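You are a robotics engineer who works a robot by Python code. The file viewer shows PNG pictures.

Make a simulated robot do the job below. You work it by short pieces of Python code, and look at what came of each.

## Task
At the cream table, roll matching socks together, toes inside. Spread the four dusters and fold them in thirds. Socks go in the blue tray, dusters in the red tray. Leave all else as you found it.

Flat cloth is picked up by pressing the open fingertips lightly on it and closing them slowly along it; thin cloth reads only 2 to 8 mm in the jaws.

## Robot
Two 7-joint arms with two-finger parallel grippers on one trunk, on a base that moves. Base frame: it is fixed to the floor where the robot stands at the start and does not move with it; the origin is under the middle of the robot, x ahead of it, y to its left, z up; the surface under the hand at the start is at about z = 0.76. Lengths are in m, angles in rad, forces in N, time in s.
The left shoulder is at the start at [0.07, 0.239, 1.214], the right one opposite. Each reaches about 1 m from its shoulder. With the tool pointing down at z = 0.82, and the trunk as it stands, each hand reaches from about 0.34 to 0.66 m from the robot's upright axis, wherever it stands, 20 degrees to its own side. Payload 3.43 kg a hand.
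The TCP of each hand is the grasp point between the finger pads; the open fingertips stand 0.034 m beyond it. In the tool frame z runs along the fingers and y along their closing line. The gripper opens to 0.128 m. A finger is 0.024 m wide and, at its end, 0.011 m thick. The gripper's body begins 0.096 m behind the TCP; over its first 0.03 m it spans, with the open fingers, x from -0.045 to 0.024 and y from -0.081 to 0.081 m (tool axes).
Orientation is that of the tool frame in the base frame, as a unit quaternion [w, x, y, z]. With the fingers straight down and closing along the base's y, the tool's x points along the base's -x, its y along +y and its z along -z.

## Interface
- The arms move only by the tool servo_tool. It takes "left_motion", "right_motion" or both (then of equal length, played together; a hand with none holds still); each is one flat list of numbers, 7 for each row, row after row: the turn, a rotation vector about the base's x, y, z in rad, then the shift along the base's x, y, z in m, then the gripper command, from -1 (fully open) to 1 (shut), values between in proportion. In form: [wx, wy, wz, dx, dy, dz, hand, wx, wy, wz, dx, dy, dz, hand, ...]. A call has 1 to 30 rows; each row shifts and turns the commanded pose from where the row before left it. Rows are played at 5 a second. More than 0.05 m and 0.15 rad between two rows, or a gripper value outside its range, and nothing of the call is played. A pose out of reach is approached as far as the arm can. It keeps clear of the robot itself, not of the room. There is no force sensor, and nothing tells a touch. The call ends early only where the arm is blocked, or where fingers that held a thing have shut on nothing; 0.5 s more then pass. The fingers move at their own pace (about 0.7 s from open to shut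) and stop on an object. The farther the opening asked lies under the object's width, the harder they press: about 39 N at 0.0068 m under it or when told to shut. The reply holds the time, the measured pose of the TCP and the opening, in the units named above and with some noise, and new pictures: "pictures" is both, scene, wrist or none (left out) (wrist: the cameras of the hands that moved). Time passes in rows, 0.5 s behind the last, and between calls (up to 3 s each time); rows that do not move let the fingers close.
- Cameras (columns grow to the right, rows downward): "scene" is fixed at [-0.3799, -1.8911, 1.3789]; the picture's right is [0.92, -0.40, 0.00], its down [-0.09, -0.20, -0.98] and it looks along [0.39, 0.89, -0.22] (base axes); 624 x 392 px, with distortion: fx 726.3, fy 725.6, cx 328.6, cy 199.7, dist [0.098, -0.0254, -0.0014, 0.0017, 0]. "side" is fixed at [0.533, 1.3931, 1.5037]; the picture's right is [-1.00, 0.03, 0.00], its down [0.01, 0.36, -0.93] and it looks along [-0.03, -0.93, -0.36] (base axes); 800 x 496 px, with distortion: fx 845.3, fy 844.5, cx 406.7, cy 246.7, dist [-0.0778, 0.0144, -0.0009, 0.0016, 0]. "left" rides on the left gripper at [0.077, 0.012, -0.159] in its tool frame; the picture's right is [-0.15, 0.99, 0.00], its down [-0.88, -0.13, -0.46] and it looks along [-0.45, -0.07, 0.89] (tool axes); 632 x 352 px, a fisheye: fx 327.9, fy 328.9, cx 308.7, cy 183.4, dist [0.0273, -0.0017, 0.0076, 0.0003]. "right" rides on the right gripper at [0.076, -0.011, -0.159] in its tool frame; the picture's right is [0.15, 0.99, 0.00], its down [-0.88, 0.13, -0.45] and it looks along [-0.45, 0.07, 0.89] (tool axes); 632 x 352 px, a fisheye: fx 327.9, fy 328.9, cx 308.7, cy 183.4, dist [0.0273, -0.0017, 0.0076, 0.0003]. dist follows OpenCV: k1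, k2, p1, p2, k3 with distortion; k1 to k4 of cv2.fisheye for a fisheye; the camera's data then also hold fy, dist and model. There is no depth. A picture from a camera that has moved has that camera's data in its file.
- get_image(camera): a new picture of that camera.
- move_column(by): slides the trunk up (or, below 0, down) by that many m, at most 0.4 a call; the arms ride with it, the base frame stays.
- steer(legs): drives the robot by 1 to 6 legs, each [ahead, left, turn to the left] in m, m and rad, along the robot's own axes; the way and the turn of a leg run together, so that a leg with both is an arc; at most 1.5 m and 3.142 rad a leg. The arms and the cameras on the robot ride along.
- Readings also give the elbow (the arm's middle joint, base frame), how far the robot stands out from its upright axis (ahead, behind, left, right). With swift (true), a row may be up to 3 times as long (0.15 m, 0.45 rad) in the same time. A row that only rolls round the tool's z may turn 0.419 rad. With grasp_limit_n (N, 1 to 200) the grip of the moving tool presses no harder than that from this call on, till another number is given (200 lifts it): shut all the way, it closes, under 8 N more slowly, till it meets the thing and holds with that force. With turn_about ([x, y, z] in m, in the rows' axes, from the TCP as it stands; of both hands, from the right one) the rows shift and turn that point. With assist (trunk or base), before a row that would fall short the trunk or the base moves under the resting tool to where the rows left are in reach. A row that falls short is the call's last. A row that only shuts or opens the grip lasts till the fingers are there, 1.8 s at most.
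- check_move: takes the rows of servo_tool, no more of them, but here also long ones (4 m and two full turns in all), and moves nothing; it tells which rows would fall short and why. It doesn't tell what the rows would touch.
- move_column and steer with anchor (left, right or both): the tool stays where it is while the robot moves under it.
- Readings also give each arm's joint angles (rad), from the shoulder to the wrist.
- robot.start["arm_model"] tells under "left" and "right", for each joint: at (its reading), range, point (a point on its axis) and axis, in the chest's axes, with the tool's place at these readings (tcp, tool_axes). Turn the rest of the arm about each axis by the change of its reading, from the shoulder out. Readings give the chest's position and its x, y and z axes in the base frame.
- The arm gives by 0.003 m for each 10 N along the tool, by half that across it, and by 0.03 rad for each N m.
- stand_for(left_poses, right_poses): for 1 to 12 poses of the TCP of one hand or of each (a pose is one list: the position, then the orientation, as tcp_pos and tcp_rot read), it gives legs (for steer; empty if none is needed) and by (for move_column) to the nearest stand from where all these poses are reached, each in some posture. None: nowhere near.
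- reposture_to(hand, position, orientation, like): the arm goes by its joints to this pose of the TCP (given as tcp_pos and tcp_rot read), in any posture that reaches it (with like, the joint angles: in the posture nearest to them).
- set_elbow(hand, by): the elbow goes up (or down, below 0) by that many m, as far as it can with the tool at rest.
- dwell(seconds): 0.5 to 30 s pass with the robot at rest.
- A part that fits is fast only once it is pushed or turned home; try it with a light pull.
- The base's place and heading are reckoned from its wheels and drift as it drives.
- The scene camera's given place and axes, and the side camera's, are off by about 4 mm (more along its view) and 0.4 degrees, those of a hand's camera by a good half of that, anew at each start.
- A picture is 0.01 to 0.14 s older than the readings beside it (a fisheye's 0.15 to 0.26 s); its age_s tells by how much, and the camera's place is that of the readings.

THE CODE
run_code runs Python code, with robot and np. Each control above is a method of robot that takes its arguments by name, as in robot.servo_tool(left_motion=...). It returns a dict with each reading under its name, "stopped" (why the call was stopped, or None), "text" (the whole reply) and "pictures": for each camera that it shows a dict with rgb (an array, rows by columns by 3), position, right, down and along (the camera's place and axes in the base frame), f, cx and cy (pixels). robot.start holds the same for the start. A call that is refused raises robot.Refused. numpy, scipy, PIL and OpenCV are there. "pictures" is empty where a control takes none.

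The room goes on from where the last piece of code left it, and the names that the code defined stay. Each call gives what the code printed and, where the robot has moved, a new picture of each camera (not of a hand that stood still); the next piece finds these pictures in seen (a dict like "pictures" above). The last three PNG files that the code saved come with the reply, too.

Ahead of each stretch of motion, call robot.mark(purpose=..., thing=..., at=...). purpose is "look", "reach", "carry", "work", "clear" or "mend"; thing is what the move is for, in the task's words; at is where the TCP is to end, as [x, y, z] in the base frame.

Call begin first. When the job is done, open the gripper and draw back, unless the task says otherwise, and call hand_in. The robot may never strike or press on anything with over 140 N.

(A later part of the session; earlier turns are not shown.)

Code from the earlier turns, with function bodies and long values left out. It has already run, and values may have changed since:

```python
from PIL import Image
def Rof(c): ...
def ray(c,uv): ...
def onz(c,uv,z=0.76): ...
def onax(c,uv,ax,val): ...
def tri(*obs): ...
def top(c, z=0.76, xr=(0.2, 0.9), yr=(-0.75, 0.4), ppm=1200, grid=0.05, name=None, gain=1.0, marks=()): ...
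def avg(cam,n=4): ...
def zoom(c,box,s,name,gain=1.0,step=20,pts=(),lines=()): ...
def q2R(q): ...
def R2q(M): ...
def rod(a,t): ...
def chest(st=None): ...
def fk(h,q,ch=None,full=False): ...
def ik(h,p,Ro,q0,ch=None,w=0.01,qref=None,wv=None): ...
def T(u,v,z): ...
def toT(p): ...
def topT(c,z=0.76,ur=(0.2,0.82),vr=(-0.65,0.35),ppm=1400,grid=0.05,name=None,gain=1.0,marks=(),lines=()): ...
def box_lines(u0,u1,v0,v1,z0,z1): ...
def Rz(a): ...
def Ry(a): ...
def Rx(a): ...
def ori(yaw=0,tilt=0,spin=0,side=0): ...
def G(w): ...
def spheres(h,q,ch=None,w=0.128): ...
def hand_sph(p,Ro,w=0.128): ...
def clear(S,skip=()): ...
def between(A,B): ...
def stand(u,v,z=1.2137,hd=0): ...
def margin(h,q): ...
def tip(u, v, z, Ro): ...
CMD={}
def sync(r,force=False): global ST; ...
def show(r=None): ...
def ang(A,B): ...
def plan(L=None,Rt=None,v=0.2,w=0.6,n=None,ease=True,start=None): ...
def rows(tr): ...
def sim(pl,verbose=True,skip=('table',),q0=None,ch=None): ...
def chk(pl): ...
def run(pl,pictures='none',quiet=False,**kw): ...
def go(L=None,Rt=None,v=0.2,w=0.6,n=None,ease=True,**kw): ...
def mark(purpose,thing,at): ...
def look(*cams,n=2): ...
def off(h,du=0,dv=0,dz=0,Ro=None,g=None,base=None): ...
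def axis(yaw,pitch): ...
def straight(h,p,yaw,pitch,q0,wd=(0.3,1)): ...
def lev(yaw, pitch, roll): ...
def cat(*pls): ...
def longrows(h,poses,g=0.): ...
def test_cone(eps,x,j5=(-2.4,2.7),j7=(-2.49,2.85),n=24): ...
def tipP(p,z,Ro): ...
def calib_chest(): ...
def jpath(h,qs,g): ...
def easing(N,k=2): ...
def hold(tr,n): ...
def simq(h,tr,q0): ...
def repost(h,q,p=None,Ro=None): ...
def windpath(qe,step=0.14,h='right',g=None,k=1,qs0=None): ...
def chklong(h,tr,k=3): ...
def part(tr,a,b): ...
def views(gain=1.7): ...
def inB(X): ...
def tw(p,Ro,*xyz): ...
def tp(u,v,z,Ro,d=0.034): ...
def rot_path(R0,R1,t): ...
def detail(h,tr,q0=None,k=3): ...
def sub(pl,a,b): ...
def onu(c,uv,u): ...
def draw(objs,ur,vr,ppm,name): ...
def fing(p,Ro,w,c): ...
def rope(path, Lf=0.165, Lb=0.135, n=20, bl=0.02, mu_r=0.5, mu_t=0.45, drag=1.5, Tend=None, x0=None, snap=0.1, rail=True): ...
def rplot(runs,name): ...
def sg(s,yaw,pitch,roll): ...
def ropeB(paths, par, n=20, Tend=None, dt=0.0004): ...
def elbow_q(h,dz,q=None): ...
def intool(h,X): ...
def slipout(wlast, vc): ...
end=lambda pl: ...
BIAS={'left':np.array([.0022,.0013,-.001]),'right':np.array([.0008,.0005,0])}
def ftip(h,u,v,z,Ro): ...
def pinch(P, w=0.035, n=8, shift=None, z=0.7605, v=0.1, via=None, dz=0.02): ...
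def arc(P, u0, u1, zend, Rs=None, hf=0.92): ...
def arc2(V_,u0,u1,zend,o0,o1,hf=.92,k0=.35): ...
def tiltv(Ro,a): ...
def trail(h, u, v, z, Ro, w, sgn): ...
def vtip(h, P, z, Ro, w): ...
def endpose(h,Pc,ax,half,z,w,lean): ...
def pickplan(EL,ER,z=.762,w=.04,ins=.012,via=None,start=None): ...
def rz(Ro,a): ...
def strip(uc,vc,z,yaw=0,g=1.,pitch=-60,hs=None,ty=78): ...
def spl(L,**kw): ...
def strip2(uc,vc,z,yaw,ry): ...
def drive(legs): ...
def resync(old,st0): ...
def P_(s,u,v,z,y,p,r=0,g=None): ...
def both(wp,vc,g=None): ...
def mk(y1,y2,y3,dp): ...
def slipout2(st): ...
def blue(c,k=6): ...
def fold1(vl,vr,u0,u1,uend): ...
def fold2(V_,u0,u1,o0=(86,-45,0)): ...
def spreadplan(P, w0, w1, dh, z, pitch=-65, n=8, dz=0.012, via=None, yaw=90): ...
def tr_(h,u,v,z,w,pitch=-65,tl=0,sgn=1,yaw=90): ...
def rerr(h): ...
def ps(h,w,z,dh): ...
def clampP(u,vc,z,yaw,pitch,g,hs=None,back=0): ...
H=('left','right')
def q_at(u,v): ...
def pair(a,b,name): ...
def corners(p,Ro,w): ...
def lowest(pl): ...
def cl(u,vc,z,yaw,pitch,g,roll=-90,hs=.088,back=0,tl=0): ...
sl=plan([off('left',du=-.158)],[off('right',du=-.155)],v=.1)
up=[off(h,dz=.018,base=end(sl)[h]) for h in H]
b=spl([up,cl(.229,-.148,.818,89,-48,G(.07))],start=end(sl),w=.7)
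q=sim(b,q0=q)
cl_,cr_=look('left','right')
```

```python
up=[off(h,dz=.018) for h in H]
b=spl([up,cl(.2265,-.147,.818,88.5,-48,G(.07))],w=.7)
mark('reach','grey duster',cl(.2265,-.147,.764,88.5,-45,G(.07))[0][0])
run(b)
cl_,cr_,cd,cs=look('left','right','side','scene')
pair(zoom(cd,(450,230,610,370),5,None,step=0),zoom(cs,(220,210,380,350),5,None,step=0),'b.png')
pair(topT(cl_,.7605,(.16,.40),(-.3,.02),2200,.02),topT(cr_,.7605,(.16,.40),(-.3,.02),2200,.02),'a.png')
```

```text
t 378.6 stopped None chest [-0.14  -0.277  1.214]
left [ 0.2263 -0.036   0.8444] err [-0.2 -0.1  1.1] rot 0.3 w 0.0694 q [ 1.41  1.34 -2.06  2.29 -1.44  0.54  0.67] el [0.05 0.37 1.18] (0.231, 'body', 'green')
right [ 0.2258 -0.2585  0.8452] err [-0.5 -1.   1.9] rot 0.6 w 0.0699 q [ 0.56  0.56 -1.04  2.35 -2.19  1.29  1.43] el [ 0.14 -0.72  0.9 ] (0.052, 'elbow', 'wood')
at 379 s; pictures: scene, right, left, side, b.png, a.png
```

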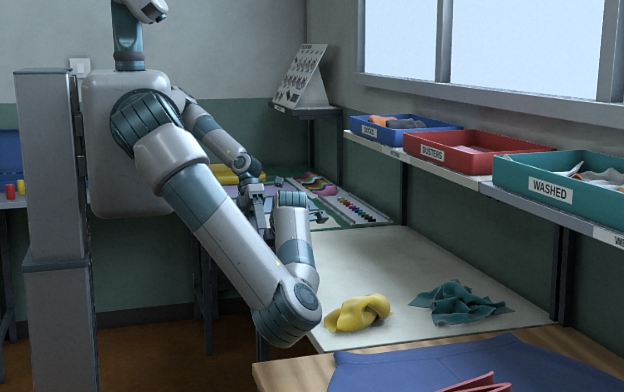

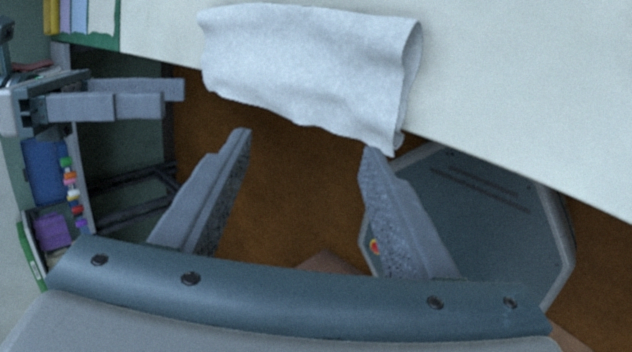

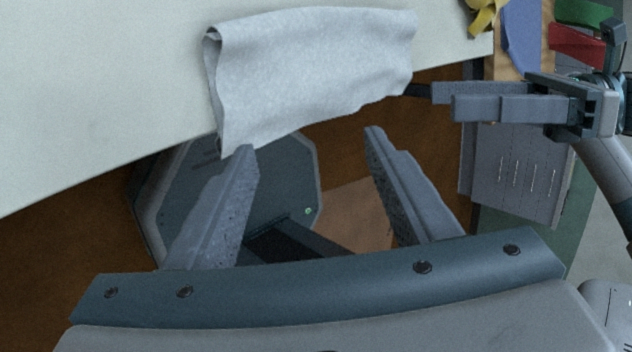

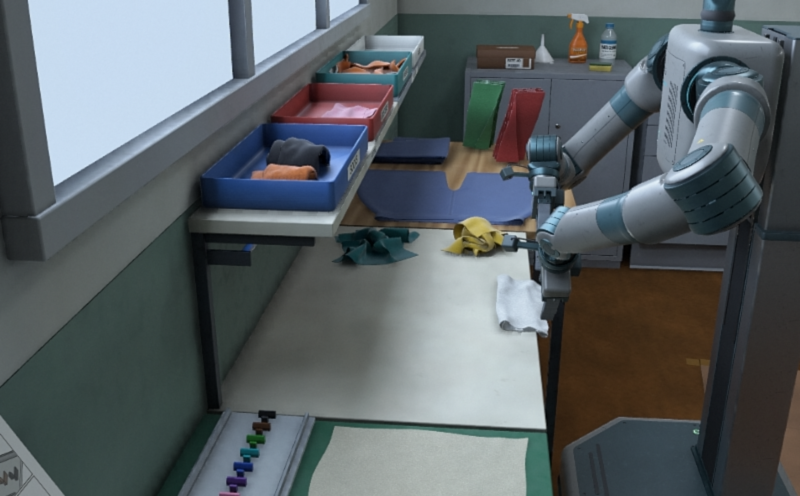

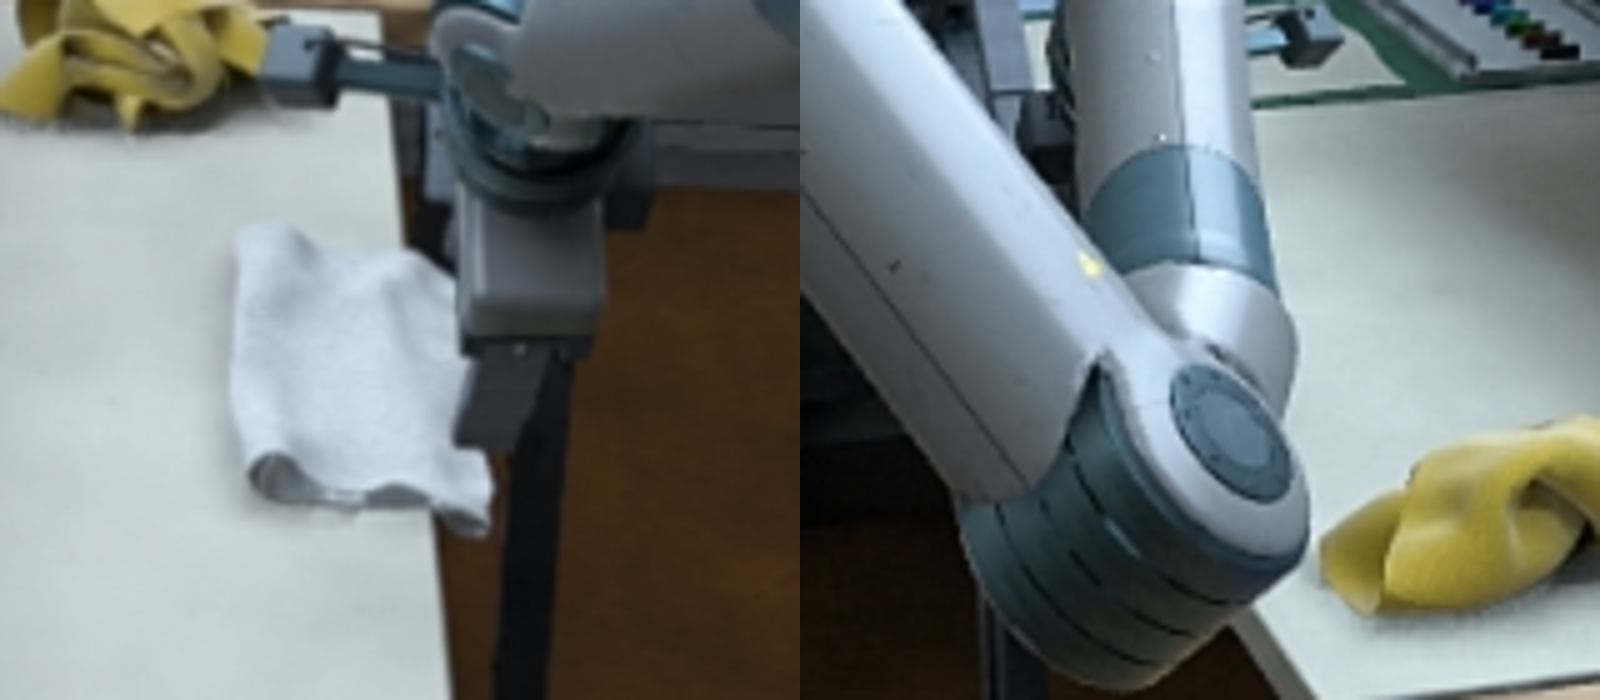

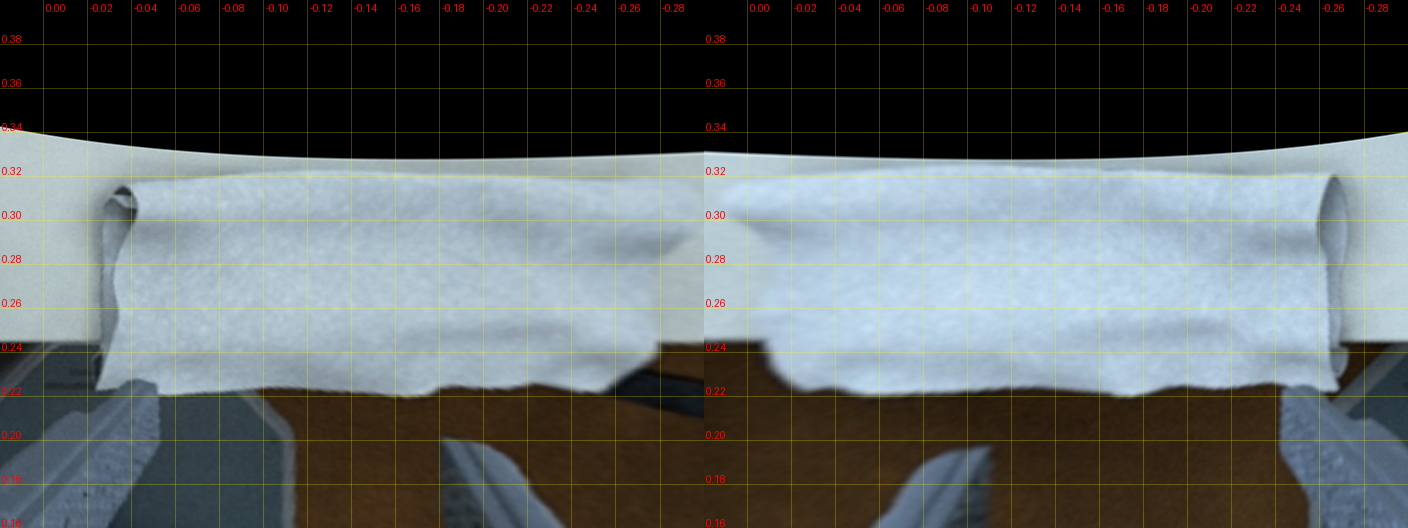

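```python
BIAS['left']=(0.0002,0.0001,-0.0008);BIAS['right']=(0.0005,0.001,-0.0015)
VG=-.147
a=spl([cl(.227,VG,.783,88.5,-46,G(.07),hs=.116),cl(.227,VG,.759,88.5,-45,G(.07),hs=.112),cl(.227,VG,.759,88.5,-45,G(.07),hs=.089)],v=.08)
c=spl([cl(.227,VG,.764,88.5,-45,1.,hs=.089)],n=7,ease=False,start=end(a));c={h:hold(t,9) for h,t in c.items()}
q=sim(cat(a,c));detail('right',cat(a,c)['right'],k=6)
mark('reach','grey duster',end(c)['left'][0])
run(a)
cl_,cr_,cd=look('left','right','side')
pair(zoom(cl_,(120,0,480,260),2.2,None,step=0),zoom(cr_,(150,0,510,260),2.2,None,step=0),'a.png')
```

```text
rows 15 worst {'left': (0.041, 'body', 'table', 5), 'right': (0.029, 'body', 'yellow', 4)} between (0.143, 'finger', 'finger', 7) {'left': array([ 1.27,  1.27, -2.08,  2.15, -1.25,  0.41,  0.38]), 'right': array([ 0.45,  0.59, -1.06,  2.22, -2.2 ,  1.09,  1.25])}
0 [ 0.56  0.56 -1.04  2.35 -2.19  1.29  1.43] el [ 0.14 -0.72  0.9 ] (0.052, 'elbow', 'wood') (0.061, 'body', 'yellow')
6 [ 0.44  0.62 -1.06  2.22 -2.19  1.07  1.23] el [ 0.09 -0.74  0.89] (0.05, 'elbow', 'wood') (0.03, 'body', 'yellow')
12 [ 0.44  0.59 -1.06  2.22 -2.2   1.09  1.25] el [ 0.1  -0.73  0.89] (0.044, 'elbow', 'wood') (0.031, 'body', 'yellow')
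15 [ 0.45  0.59 -1.06  2.22 -2.2   1.09  1.25] el [ 0.1  -0.73  0.89] (0.045, 'elbow', 'wood') (0.031, 'body', 'yellow')
t 380.6 stopped None chest [-0.14  -0.277  1.214]
left [ 0.2267 -0.0348  0.7845] err [ 0.1 -0.9  2.3] rot 0.1 w 0.0694 q [ 1.26  1.27 -2.07  2.16 -1.29  0.4   0.41] el [0.07 0.36 1.15] (0.195, 'wrist', 'green')
right [ 0.2261 -0.2602  0.7831] err [-0.8 -1.1  1.6] rot 0.6 w 0.0699 q [ 0.44  0.59 -1.07  2.23 -2.22  1.1   1.26] el [ 0.1  -0.73  0.89] (0.035, 'body', 'yellow')
at 381 s; pictures: scene, right, left, side, a.png
```

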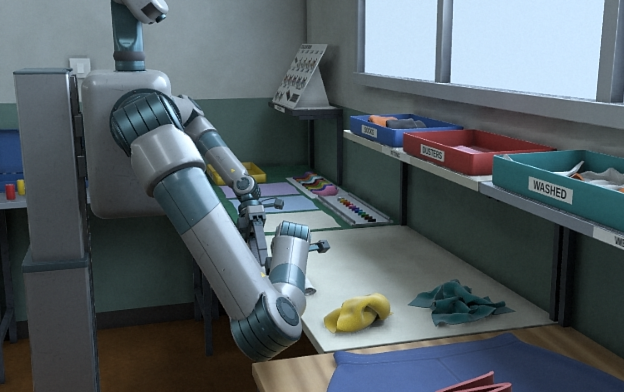

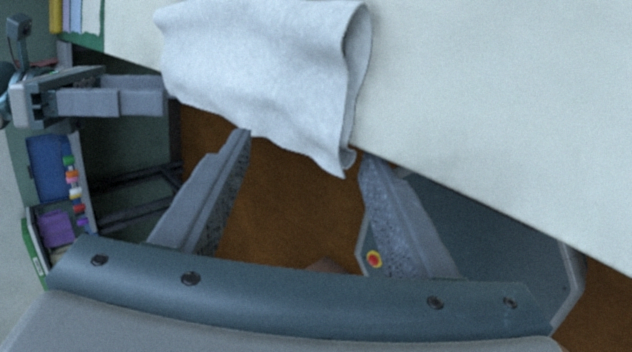

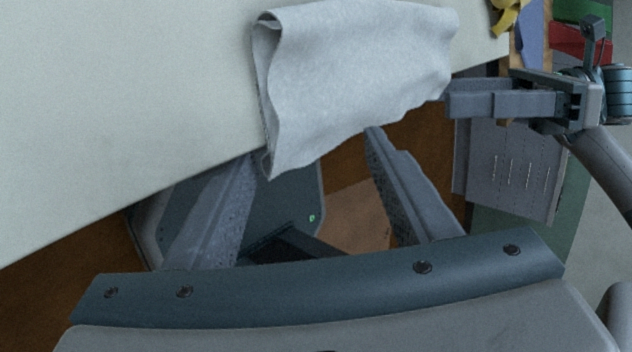

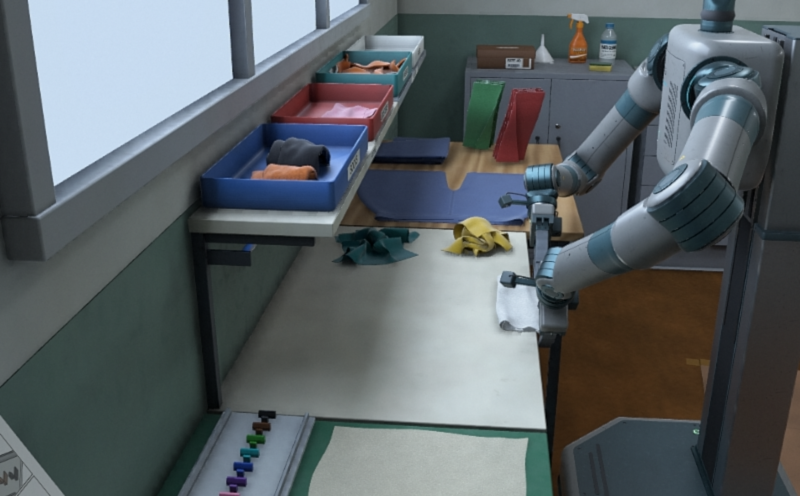

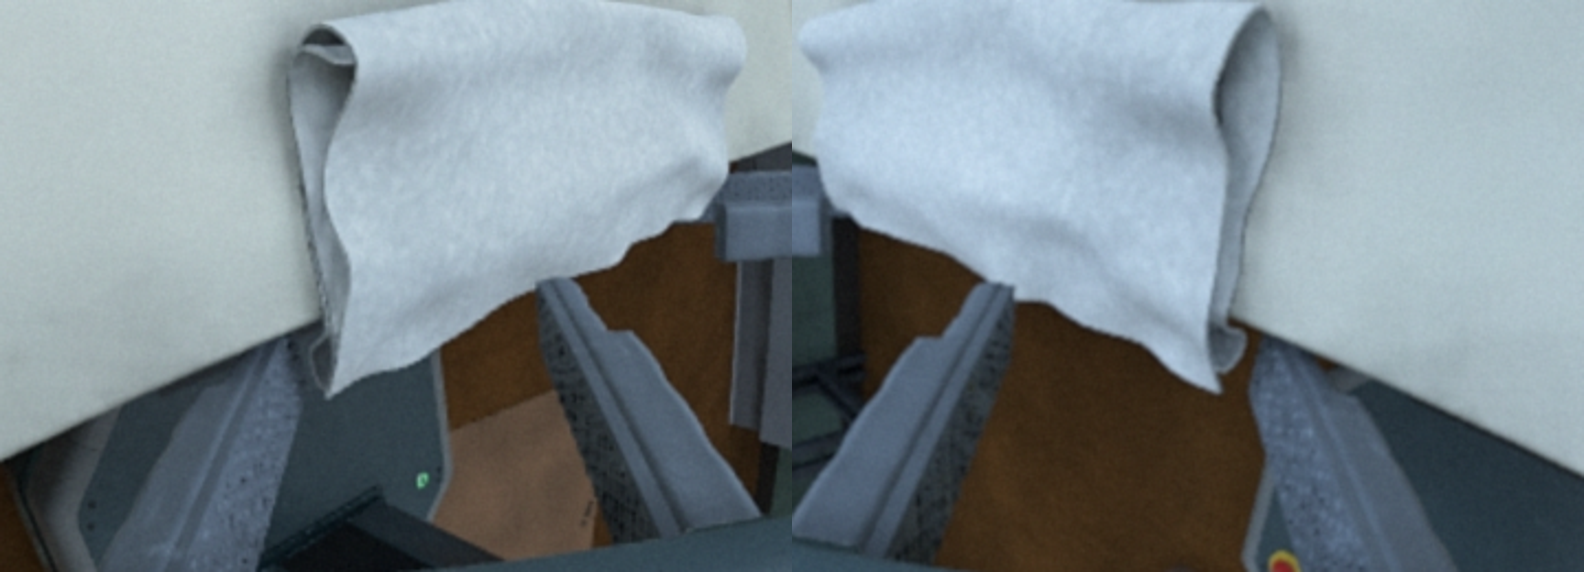

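```python
run(c)
cl_,cr_,cd=look('left','right','side')
pair(zoom(cl_,(120,0,480,260),2.2,None,step=0),zoom(cr_,(150,0,510,260),2.2,None,step=0),'a.png')
```

```text
t 392.9 stopped None chest [-0.14  -0.277  1.214]
left [ 0.2264 -0.0347  0.7886] err [-0.1 -0.8  1.4] rot 0.4 w 0.0039 q [ 1.26  1.28 -2.07  2.16 -1.29  0.41  0.41] el [0.07 0.36 1.15] (0.197, 'wrist', 'green')
right [ 0.2267 -0.2604  0.7885] err [-0.1 -1.4  2. ] rot 0.3 w 0.0039 q [ 0.45  0.6  -1.06  2.23 -2.2   1.1   1.26] el [ 0.1  -0.74  0.89] (0.034, 'body', 'yellow')
at 393 s; pictures: scene, right, left, side, a.png
```

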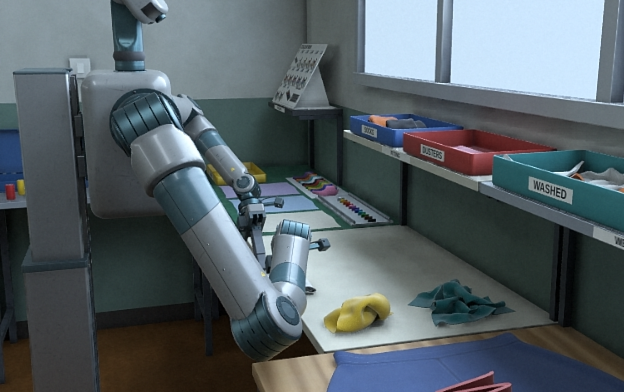

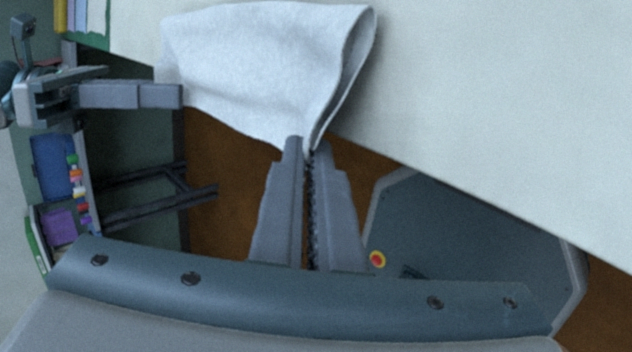

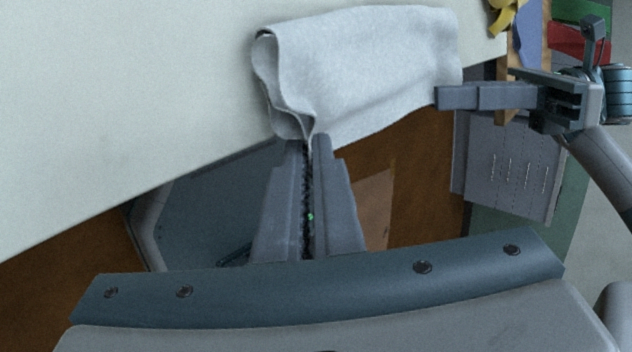

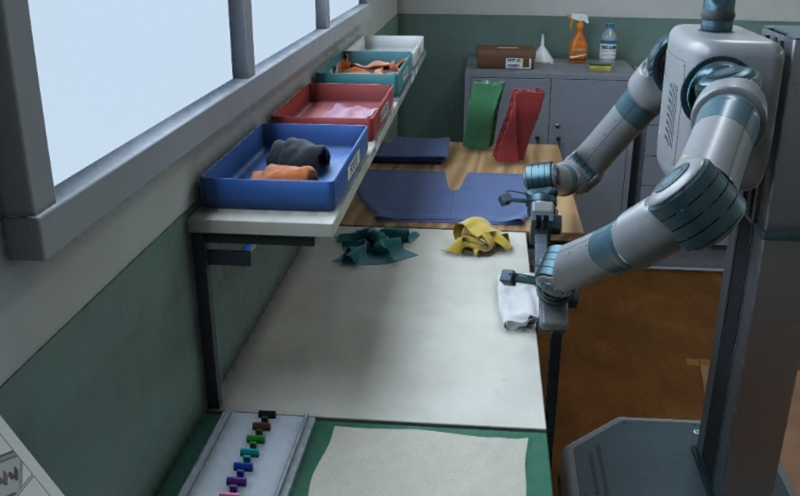

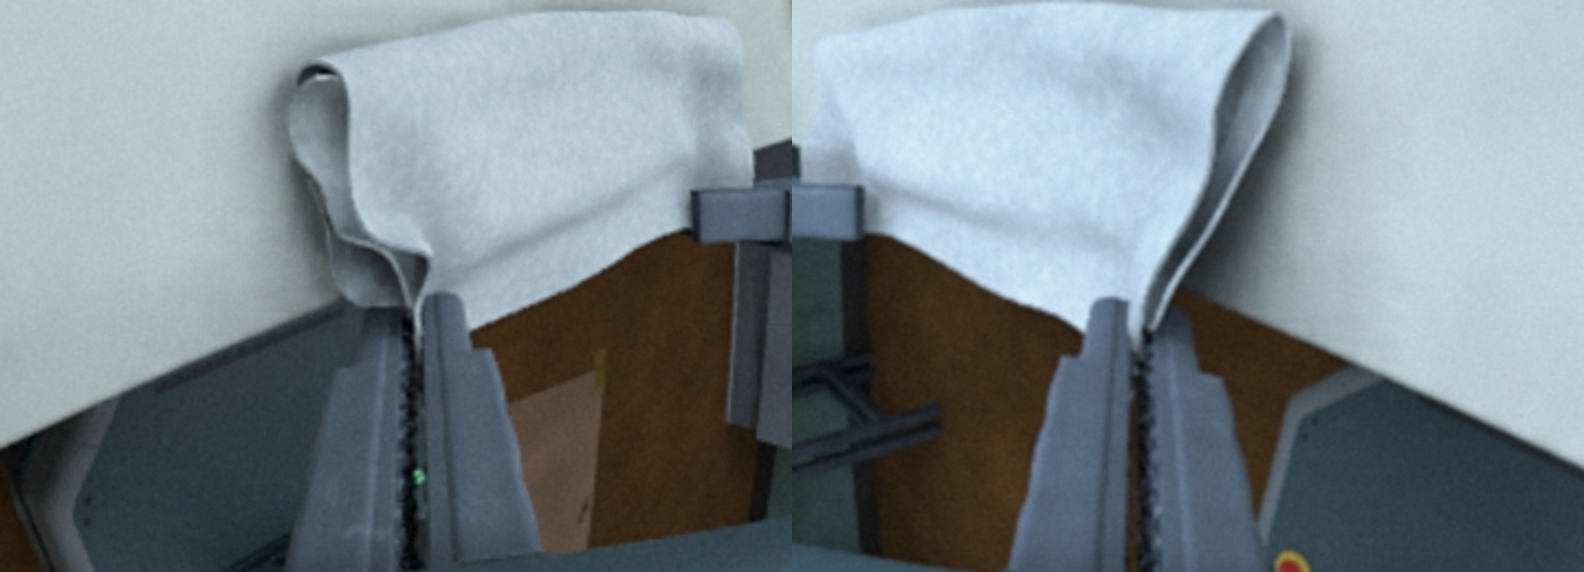

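```python
VT=-.357
W=[cl(.236,VG,.80,88.5,-45,1.,hs=.089),cl(.285,VG-.01,.89,88,-45,1.,hs=.089,tl=-3),cl(.40,-.25,1.17,87,-46,1.,hs=.089,tl=-8),cl(.53,-.335,1.275,86,-48,1.,hs=.089,tl=-12),cl(.64,VT,1.27,85,-50,1.,hs=.089,tl=-16),cl(.692,VT,1.225,85,-52,1.,hs=.089,tl=-18)]
a=spl(W,v=.2)
W2=[cl(.697,VT,1.185,85,-53,1.,hs=.089,tl=-16),cl(.675,VT,1.15,86,-54,1.,hs=.089,tl=-11),cl(.645,VT,1.123,87,-55,1.,hs=.089,tl=-6),cl(.630,VT,1.113,87,-55,1.,hs=.089,tl=-4)]
b=spl(W2,v=.07,start=end(a))
q=sim(a);sim(b,q0=q);chk(a)
detail('right',cat(a,b)['right'],k=4);
```

```text
rows 22 worst {'left': (0.023, 'cam', 'win', 22), 'right': (0.023, 'cam', 'win', 22)} between (0.184, 'finger', 'finger', 22) {'left': array([ 1.88,  0.3 , -1.63,  0.89, -0.98,  1.14,  0.54]), 'right': array([ 1.6 ,  0.39, -0.77,  0.84, -1.62,  1.61,  0.43])}
rows 11 worst {'left': (0.011, 'cam', 'win', 4), 'right': (0.011, 'cam', 'win', 4)} between (0.181, 'finger', 'finger', 8) {'left': array([ 1.79,  0.36, -1.69,  1.06, -0.95,  1.18,  0.66]), 'right': array([ 1.43,  0.46, -0.8 ,  1.04, -1.57,  1.71,  0.59])}
every row is in reach
0 [ 0.45  0.6  -1.06  2.23 -2.2   1.1   1.26] el [ 0.1  -0.73  0.89] (0.045, 'elbow', 'wood') (0.034, 'body', 'yellow')
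4 [ 0.69  0.58 -0.95  2.31 -2.02  1.26  1.38] el [ 0.17 -0.73  0.94] (0.089, 'elbow', 'wood') (0.088, 'body', 'yellow')
8 [ 0.99  0.6  -0.79  2.27 -1.7   1.4   1.44] el [ 0.24 -0.74  1.03] (0.181, 'elbow', 'yellow') (0.152, 'cam', 'rF')
12 [ 1.24  0.63 -0.66  2.05 -1.45  1.53  1.34] el [ 0.27 -0.75  1.13] (0.183, 'fore', 'teal') (0.186, 'body', 'rF')
16 [ 1.47  0.6  -0.64  1.59 -1.4   1.71  1.03] el [ 0.29 -0.74  1.21] (0.174, 'fore', 'teal') (0.19, 'cam', 'win')
20 [ 1.61  0.45 -0.74  0.99 -1.57  1.68  0.57] el [ 0.32 -0.68  1.26] (0.125, 'fore', 'win') (0.06, 'cam', 'win')
24 [ 1.58  0.39 -0.78  0.82 -1.63  1.6   0.41] el [ 0.33 -0.66  1.24] (0.081, 'fore', 'win') (0.016, 'cam', 'win')
28 [ 1.51  0.4  -0.8   0.88 -1.62  1.64  0.46] el [ 0.33 -0.67  1.21] (0.078, 'fore', 'win') (0.017, 'cam', 'win')
32 [ 1.44  0.45 -0.8   1.02 -1.57  1.71  0.57] el [ 0.32 -0.68  1.19] (0.066, 'fore', 'teal') (0.031, 'cam', 'sill')
33 [ 1.43  0.46 -0.8   1.04 -1.57  1.71  0.59] el [ 0.32 -0.69  1.18] (0.065, 'fore', 'teal') (0.033, 'cam', 'sill')
at 393 s; pictures: scene, side
```

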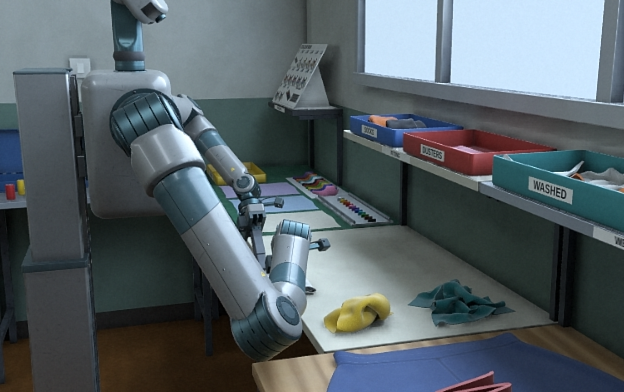

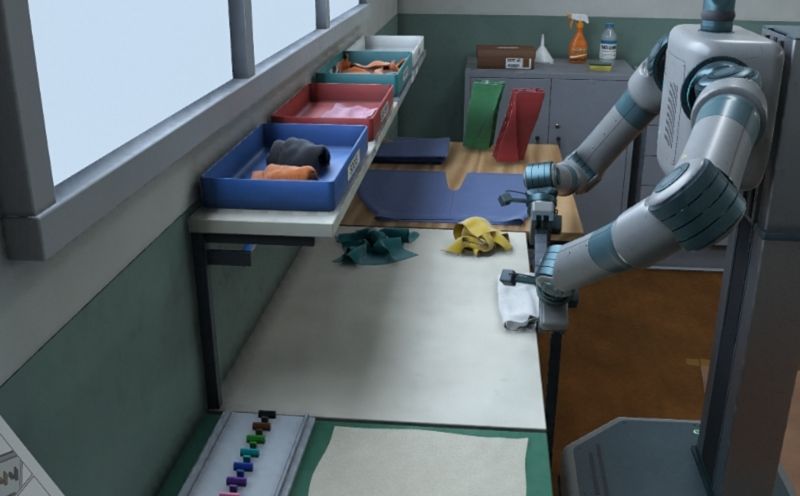

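```python
a=spl(W[:4]+[cl(.65,VT,1.26,85,-50,1.,hs=.089,tl=-16)],v=.2)
mark('carry','grey duster',W2[-1][0][0])
run(a)
cl_,cr_,cd,cs=look('left','right','side','scene')
pair(zoom(cd,(230,0,430,160),4,None,step=0),zoom(cs,(360,20,560,180),4,None,step=0),'b.png')
```

```text
t 398.5 stopped None chest [-0.137 -0.279  1.213]
left [ 0.6427 -0.2464  1.2844] err [ 1.5 -0.3  0.7] rot 0.4 w 0.0039 q [ 1.96  0.39 -1.63  1.08 -0.95  1.13  0.67] el [0.31 0.09 1.37] (0.063, 'cam', 'win')
right [ 0.6422 -0.4673  1.2842] err [ 0.7 -0.5  1.2] rot 0.6 w 0.0036 q [ 1.6   0.46 -0.74  1.03 -1.56  1.68  0.59] el [ 0.32 -0.69  1.25] (0.063, 'cam', 'win')
at 399 s; pictures: scene, right, left, side, b.png
```

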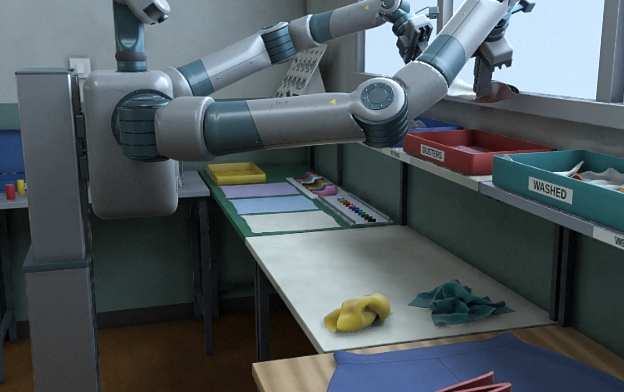

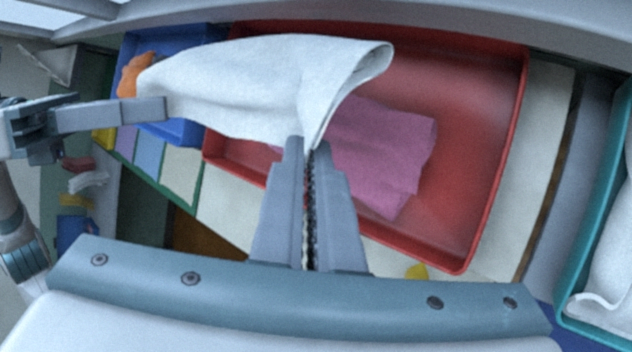

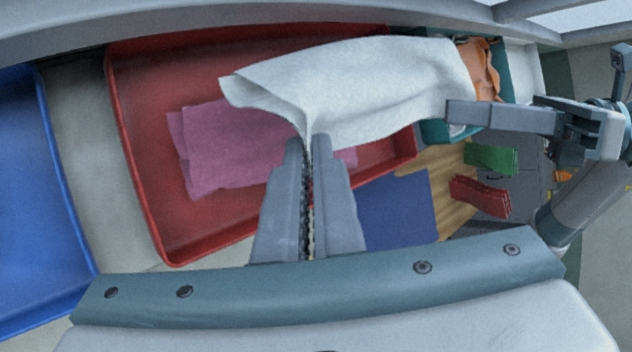

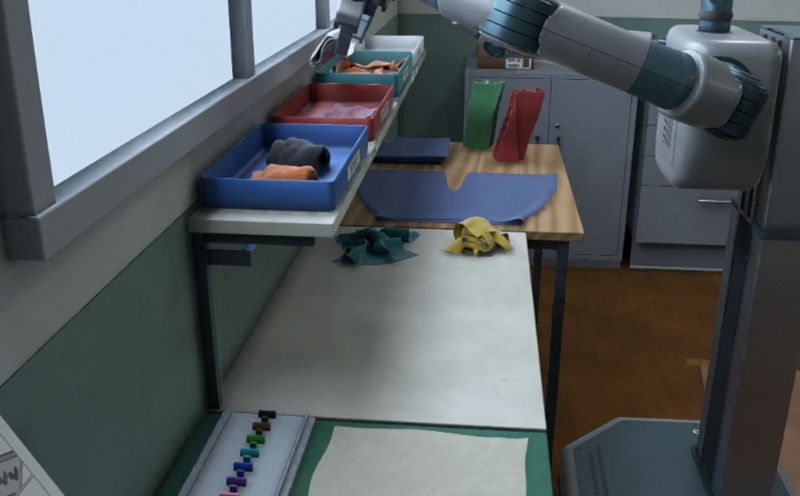

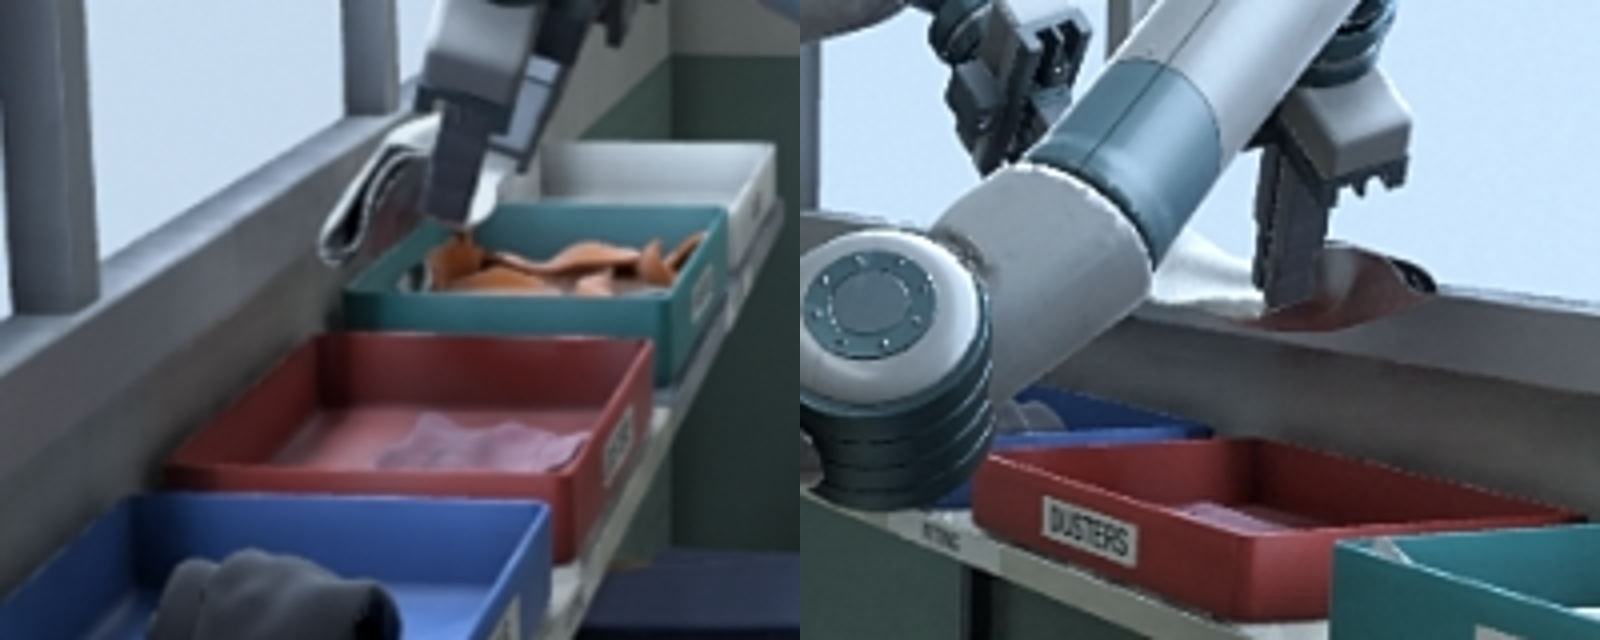

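```python
pair(topT(cl_,1.102,(.54,.82),(-.6,-.14),1700,.02),topT(cr_,1.102,(.54,.82),(-.6,-.14),1700,.02),'a.png')
pair(topT(cl_,1.141,(.54,.82),(-.6,-.14),1700,.02),topT(cr_,1.141,(.54,.82),(-.6,-.14),1700,.02),'b.png')
X,e=tri((cl_,(220,79)),(cd,(312,62)));print(toT(X),e)
X,e=tri((cr_,(392,45)),(cs,(518,91)));print(toT(X),e)
```

```text
[ 0.7071707  -0.23010879  1.2416    ] [0.0035, 0.0035]
[ 0.72196235 -0.48408794  1.2625    ] [0.0037, 0.0037]
at 399 s; pictures: a.png, b.png
```

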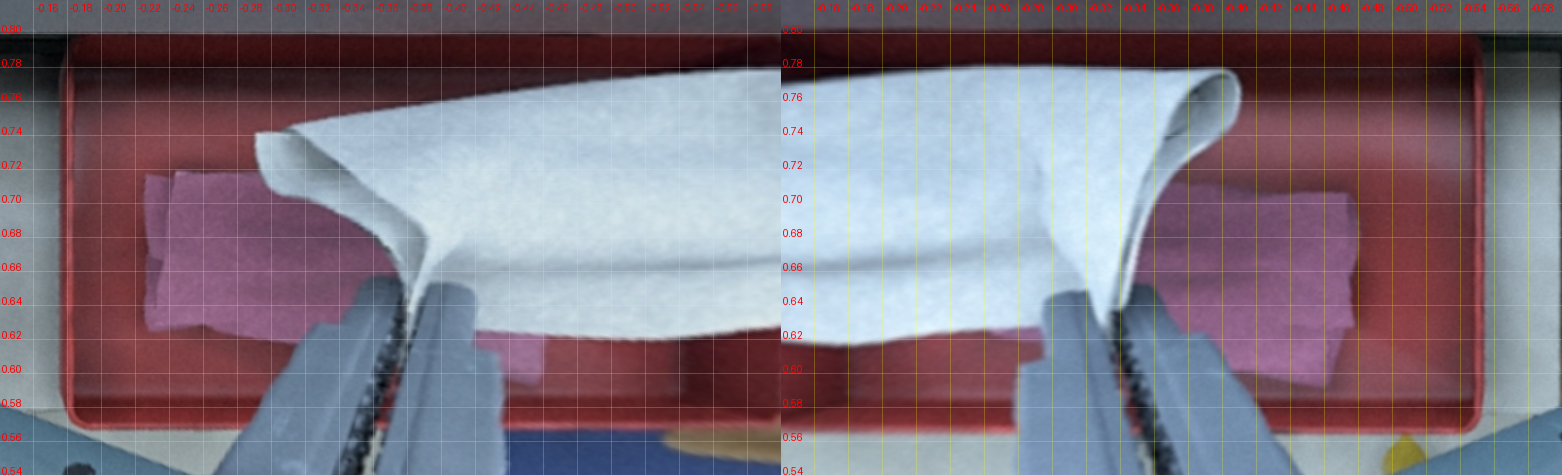

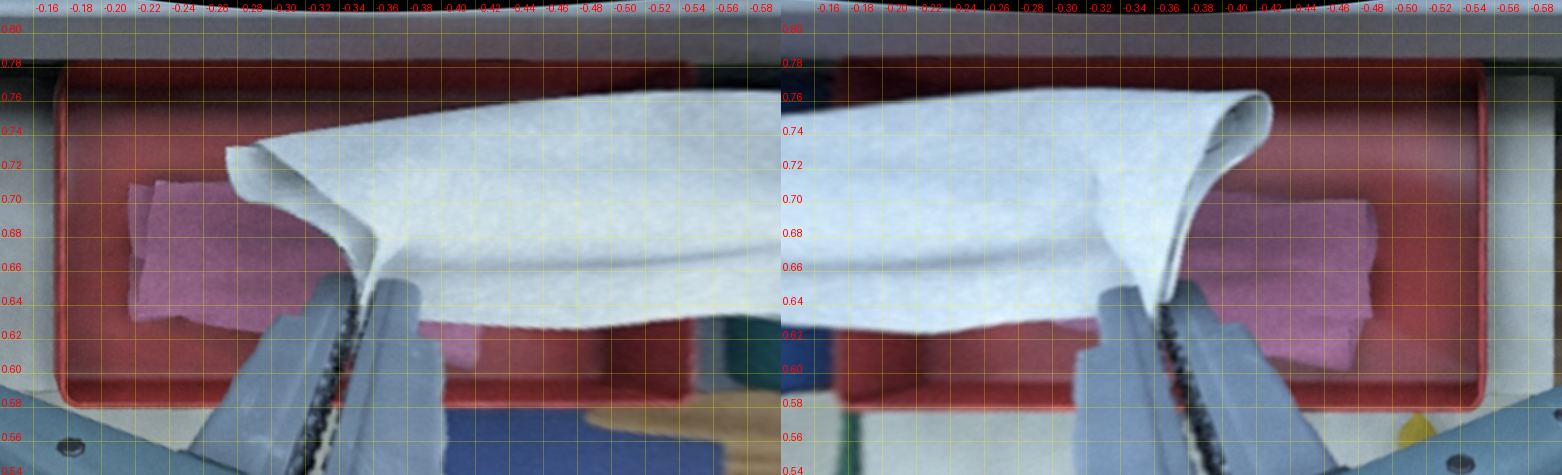

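```python
VT=-.353
W2=[cl(.654,VT,1.18,85.5,-53,1.,hs=.089,tl=-14),cl(.650,VT,1.145,86,-54,1.,hs=.089,tl=-11),cl(.639,VT,1.123,87,-55,1.,hs=.089,tl=-7),cl(.630,VT,1.114,87.5,-55,1.,hs=.089,tl=-4)]
b=spl(W2,v=.09);sim(b);print(lowest(b)['left'][-3:])
run(b)
cl_,cr_,cd,cs=look('left','right','side','scene')
pair(zoom(cd,(230,0,430,160),4,None,step=0),zoom(cs,(360,20,560,180),4,None,step=0),'b.png')
```

```text
rows 10 worst {'left': (0.026, 'finger', 'rL', 10), 'right': (0.032, 'cam', 'sill', 10)} between (0.181, 'finger', 'finger', 8) {'left': array([ 1.81,  0.37, -1.7 ,  1.07, -0.93,  1.18,  0.65]), 'right': array([ 1.43,  0.46, -0.81,  1.05, -1.56,  1.71,  0.6 ])}
[1.125, 1.111, 1.106]
t 401.3 stopped None chest [-0.137 -0.279  1.216]
left [ 0.6284 -0.2444  1.1414] err [ 0.9 -0.   0.5] rot 0.3 w 0.0039 q [ 1.81  0.38 -1.69  1.1  -0.95  1.18  0.67] el [0.33 0.09 1.31] (0.025, 'finger', 'rL')
right [ 0.6279 -0.4614  1.1409] err [ 0.2 -0.9  0.7] rot 0.2 w 0.0036 q [ 1.42  0.46 -0.79  1.08 -1.57  1.72  0.62] el [ 0.32 -0.69  1.18] (0.029, 'finger', 'rF')
at 401 s; pictures: scene, right, left, side, b.png
```

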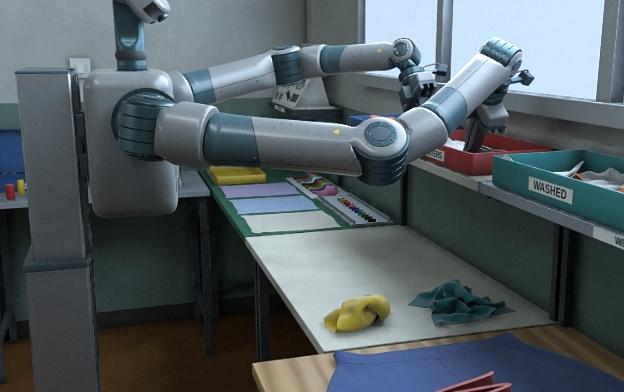

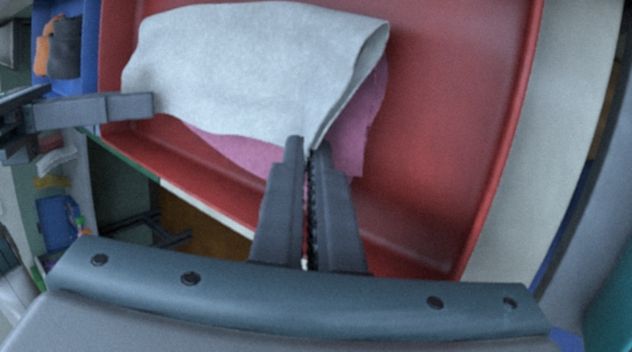

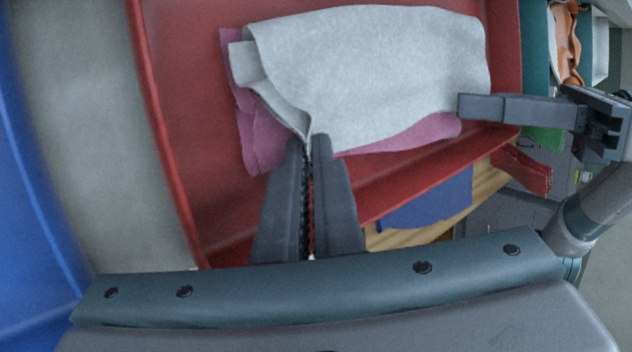

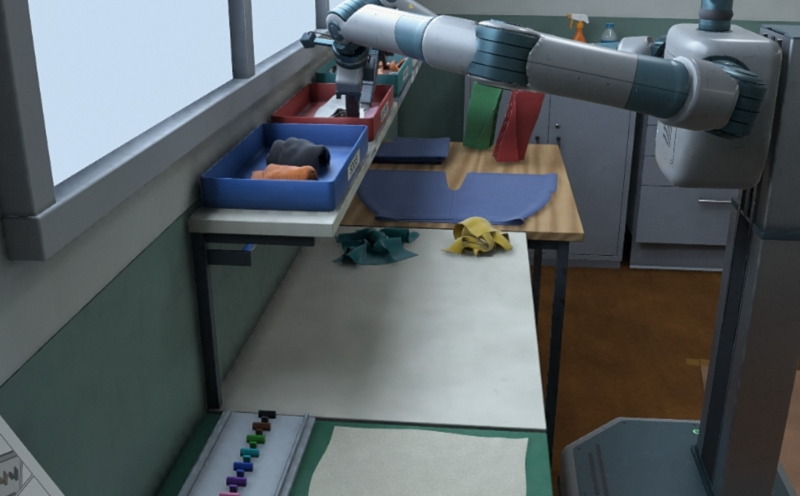

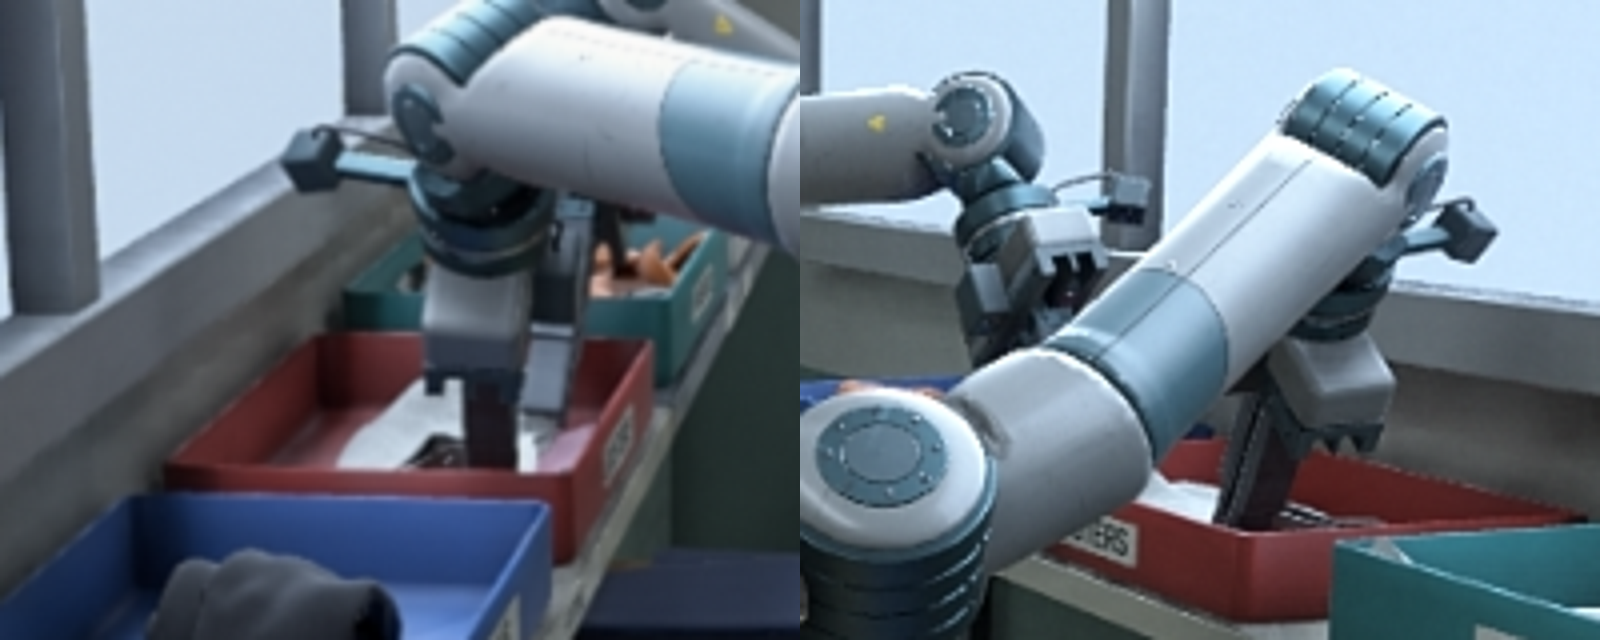

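```python
def slip3(st=None):
    st=st or CMD;o=[[],[]]
    for k,(h,s) in enumerate((('left',1),('right',-1))):
        p,Ro=st[h][:2];up=Ro[:,1]*np.sign(Ro[2,1])
        o[k]=[(p+up*.006,Ro,G(.016)),(p+up*.009+T(0,s*.026,.014),Ro,G(.022))]
    return o
o=slip3()
a=plan(o[0][:1],o[1][:1],n=3,ease=False)
nx=[cl(.622,VT,1.19,86,-55,G(.03),hs=.125,tl=-5),cl(.57,VT,1.215,85,-58,G(.04),hs=.125,tl=0)]
b=plan([o[0][1]]+[x[0] for x in nx],[o[1][1]]+[x[1] for x in nx],v=.09,start=end(a))
sim(cat(a,b))
mark('clear','grey duster',end(b)['left'][0])
run(cat(a,b))
cl_,cr_,cd,cs=look('left','right','side','scene')
pair(topT(cl_,1.108,(.54,.82),(-.6,-.14),1700,.02),topT(cr_,1.108,(.54,.82),(-.6,-.14),1700,.02),'a.png')
pair(zoom(cd,(230,30,430,190),4,None,step=0),zoom(cs,(360,60,560,220),4,None,step=0),'b.png')
```

```text
rows 13 worst {'left': (0.012, 'finger', 'rL', 5), 'right': (0.032, 'finger', 'rR', 5)} between (0.158, 'finger', 'finger', 3) {'left': array([ 1.98,  0.46, -1.69,  1.2 , -0.88,  1.34,  0.84]), 'right': array([ 1.56,  0.52, -0.77,  1.16, -1.48,  1.91,  0.82])}
t 405.3 stopped None chest [-0.137 -0.279  1.213]
left [ 0.5686 -0.2111  1.2449] err [-0.  -1.1  1.9] rot 0.2 w 0.0387 q [ 2.    0.46 -1.7   1.21 -0.87  1.34  0.84] el [0.29 0.12 1.38] (0.084, 'finger', 'rL')
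right [ 0.5677 -0.496   1.2444] err [-1.2 -1.   2.1] rot 0.5 w 0.0382 q [ 1.66  0.59 -0.99  1.17 -1.32  1.8   0.81] el [ 0.29 -0.73  1.26] (0.083, 'finger', 'rF')
at 405 s; pictures: scene, right, left, side, a.png, b.png
```

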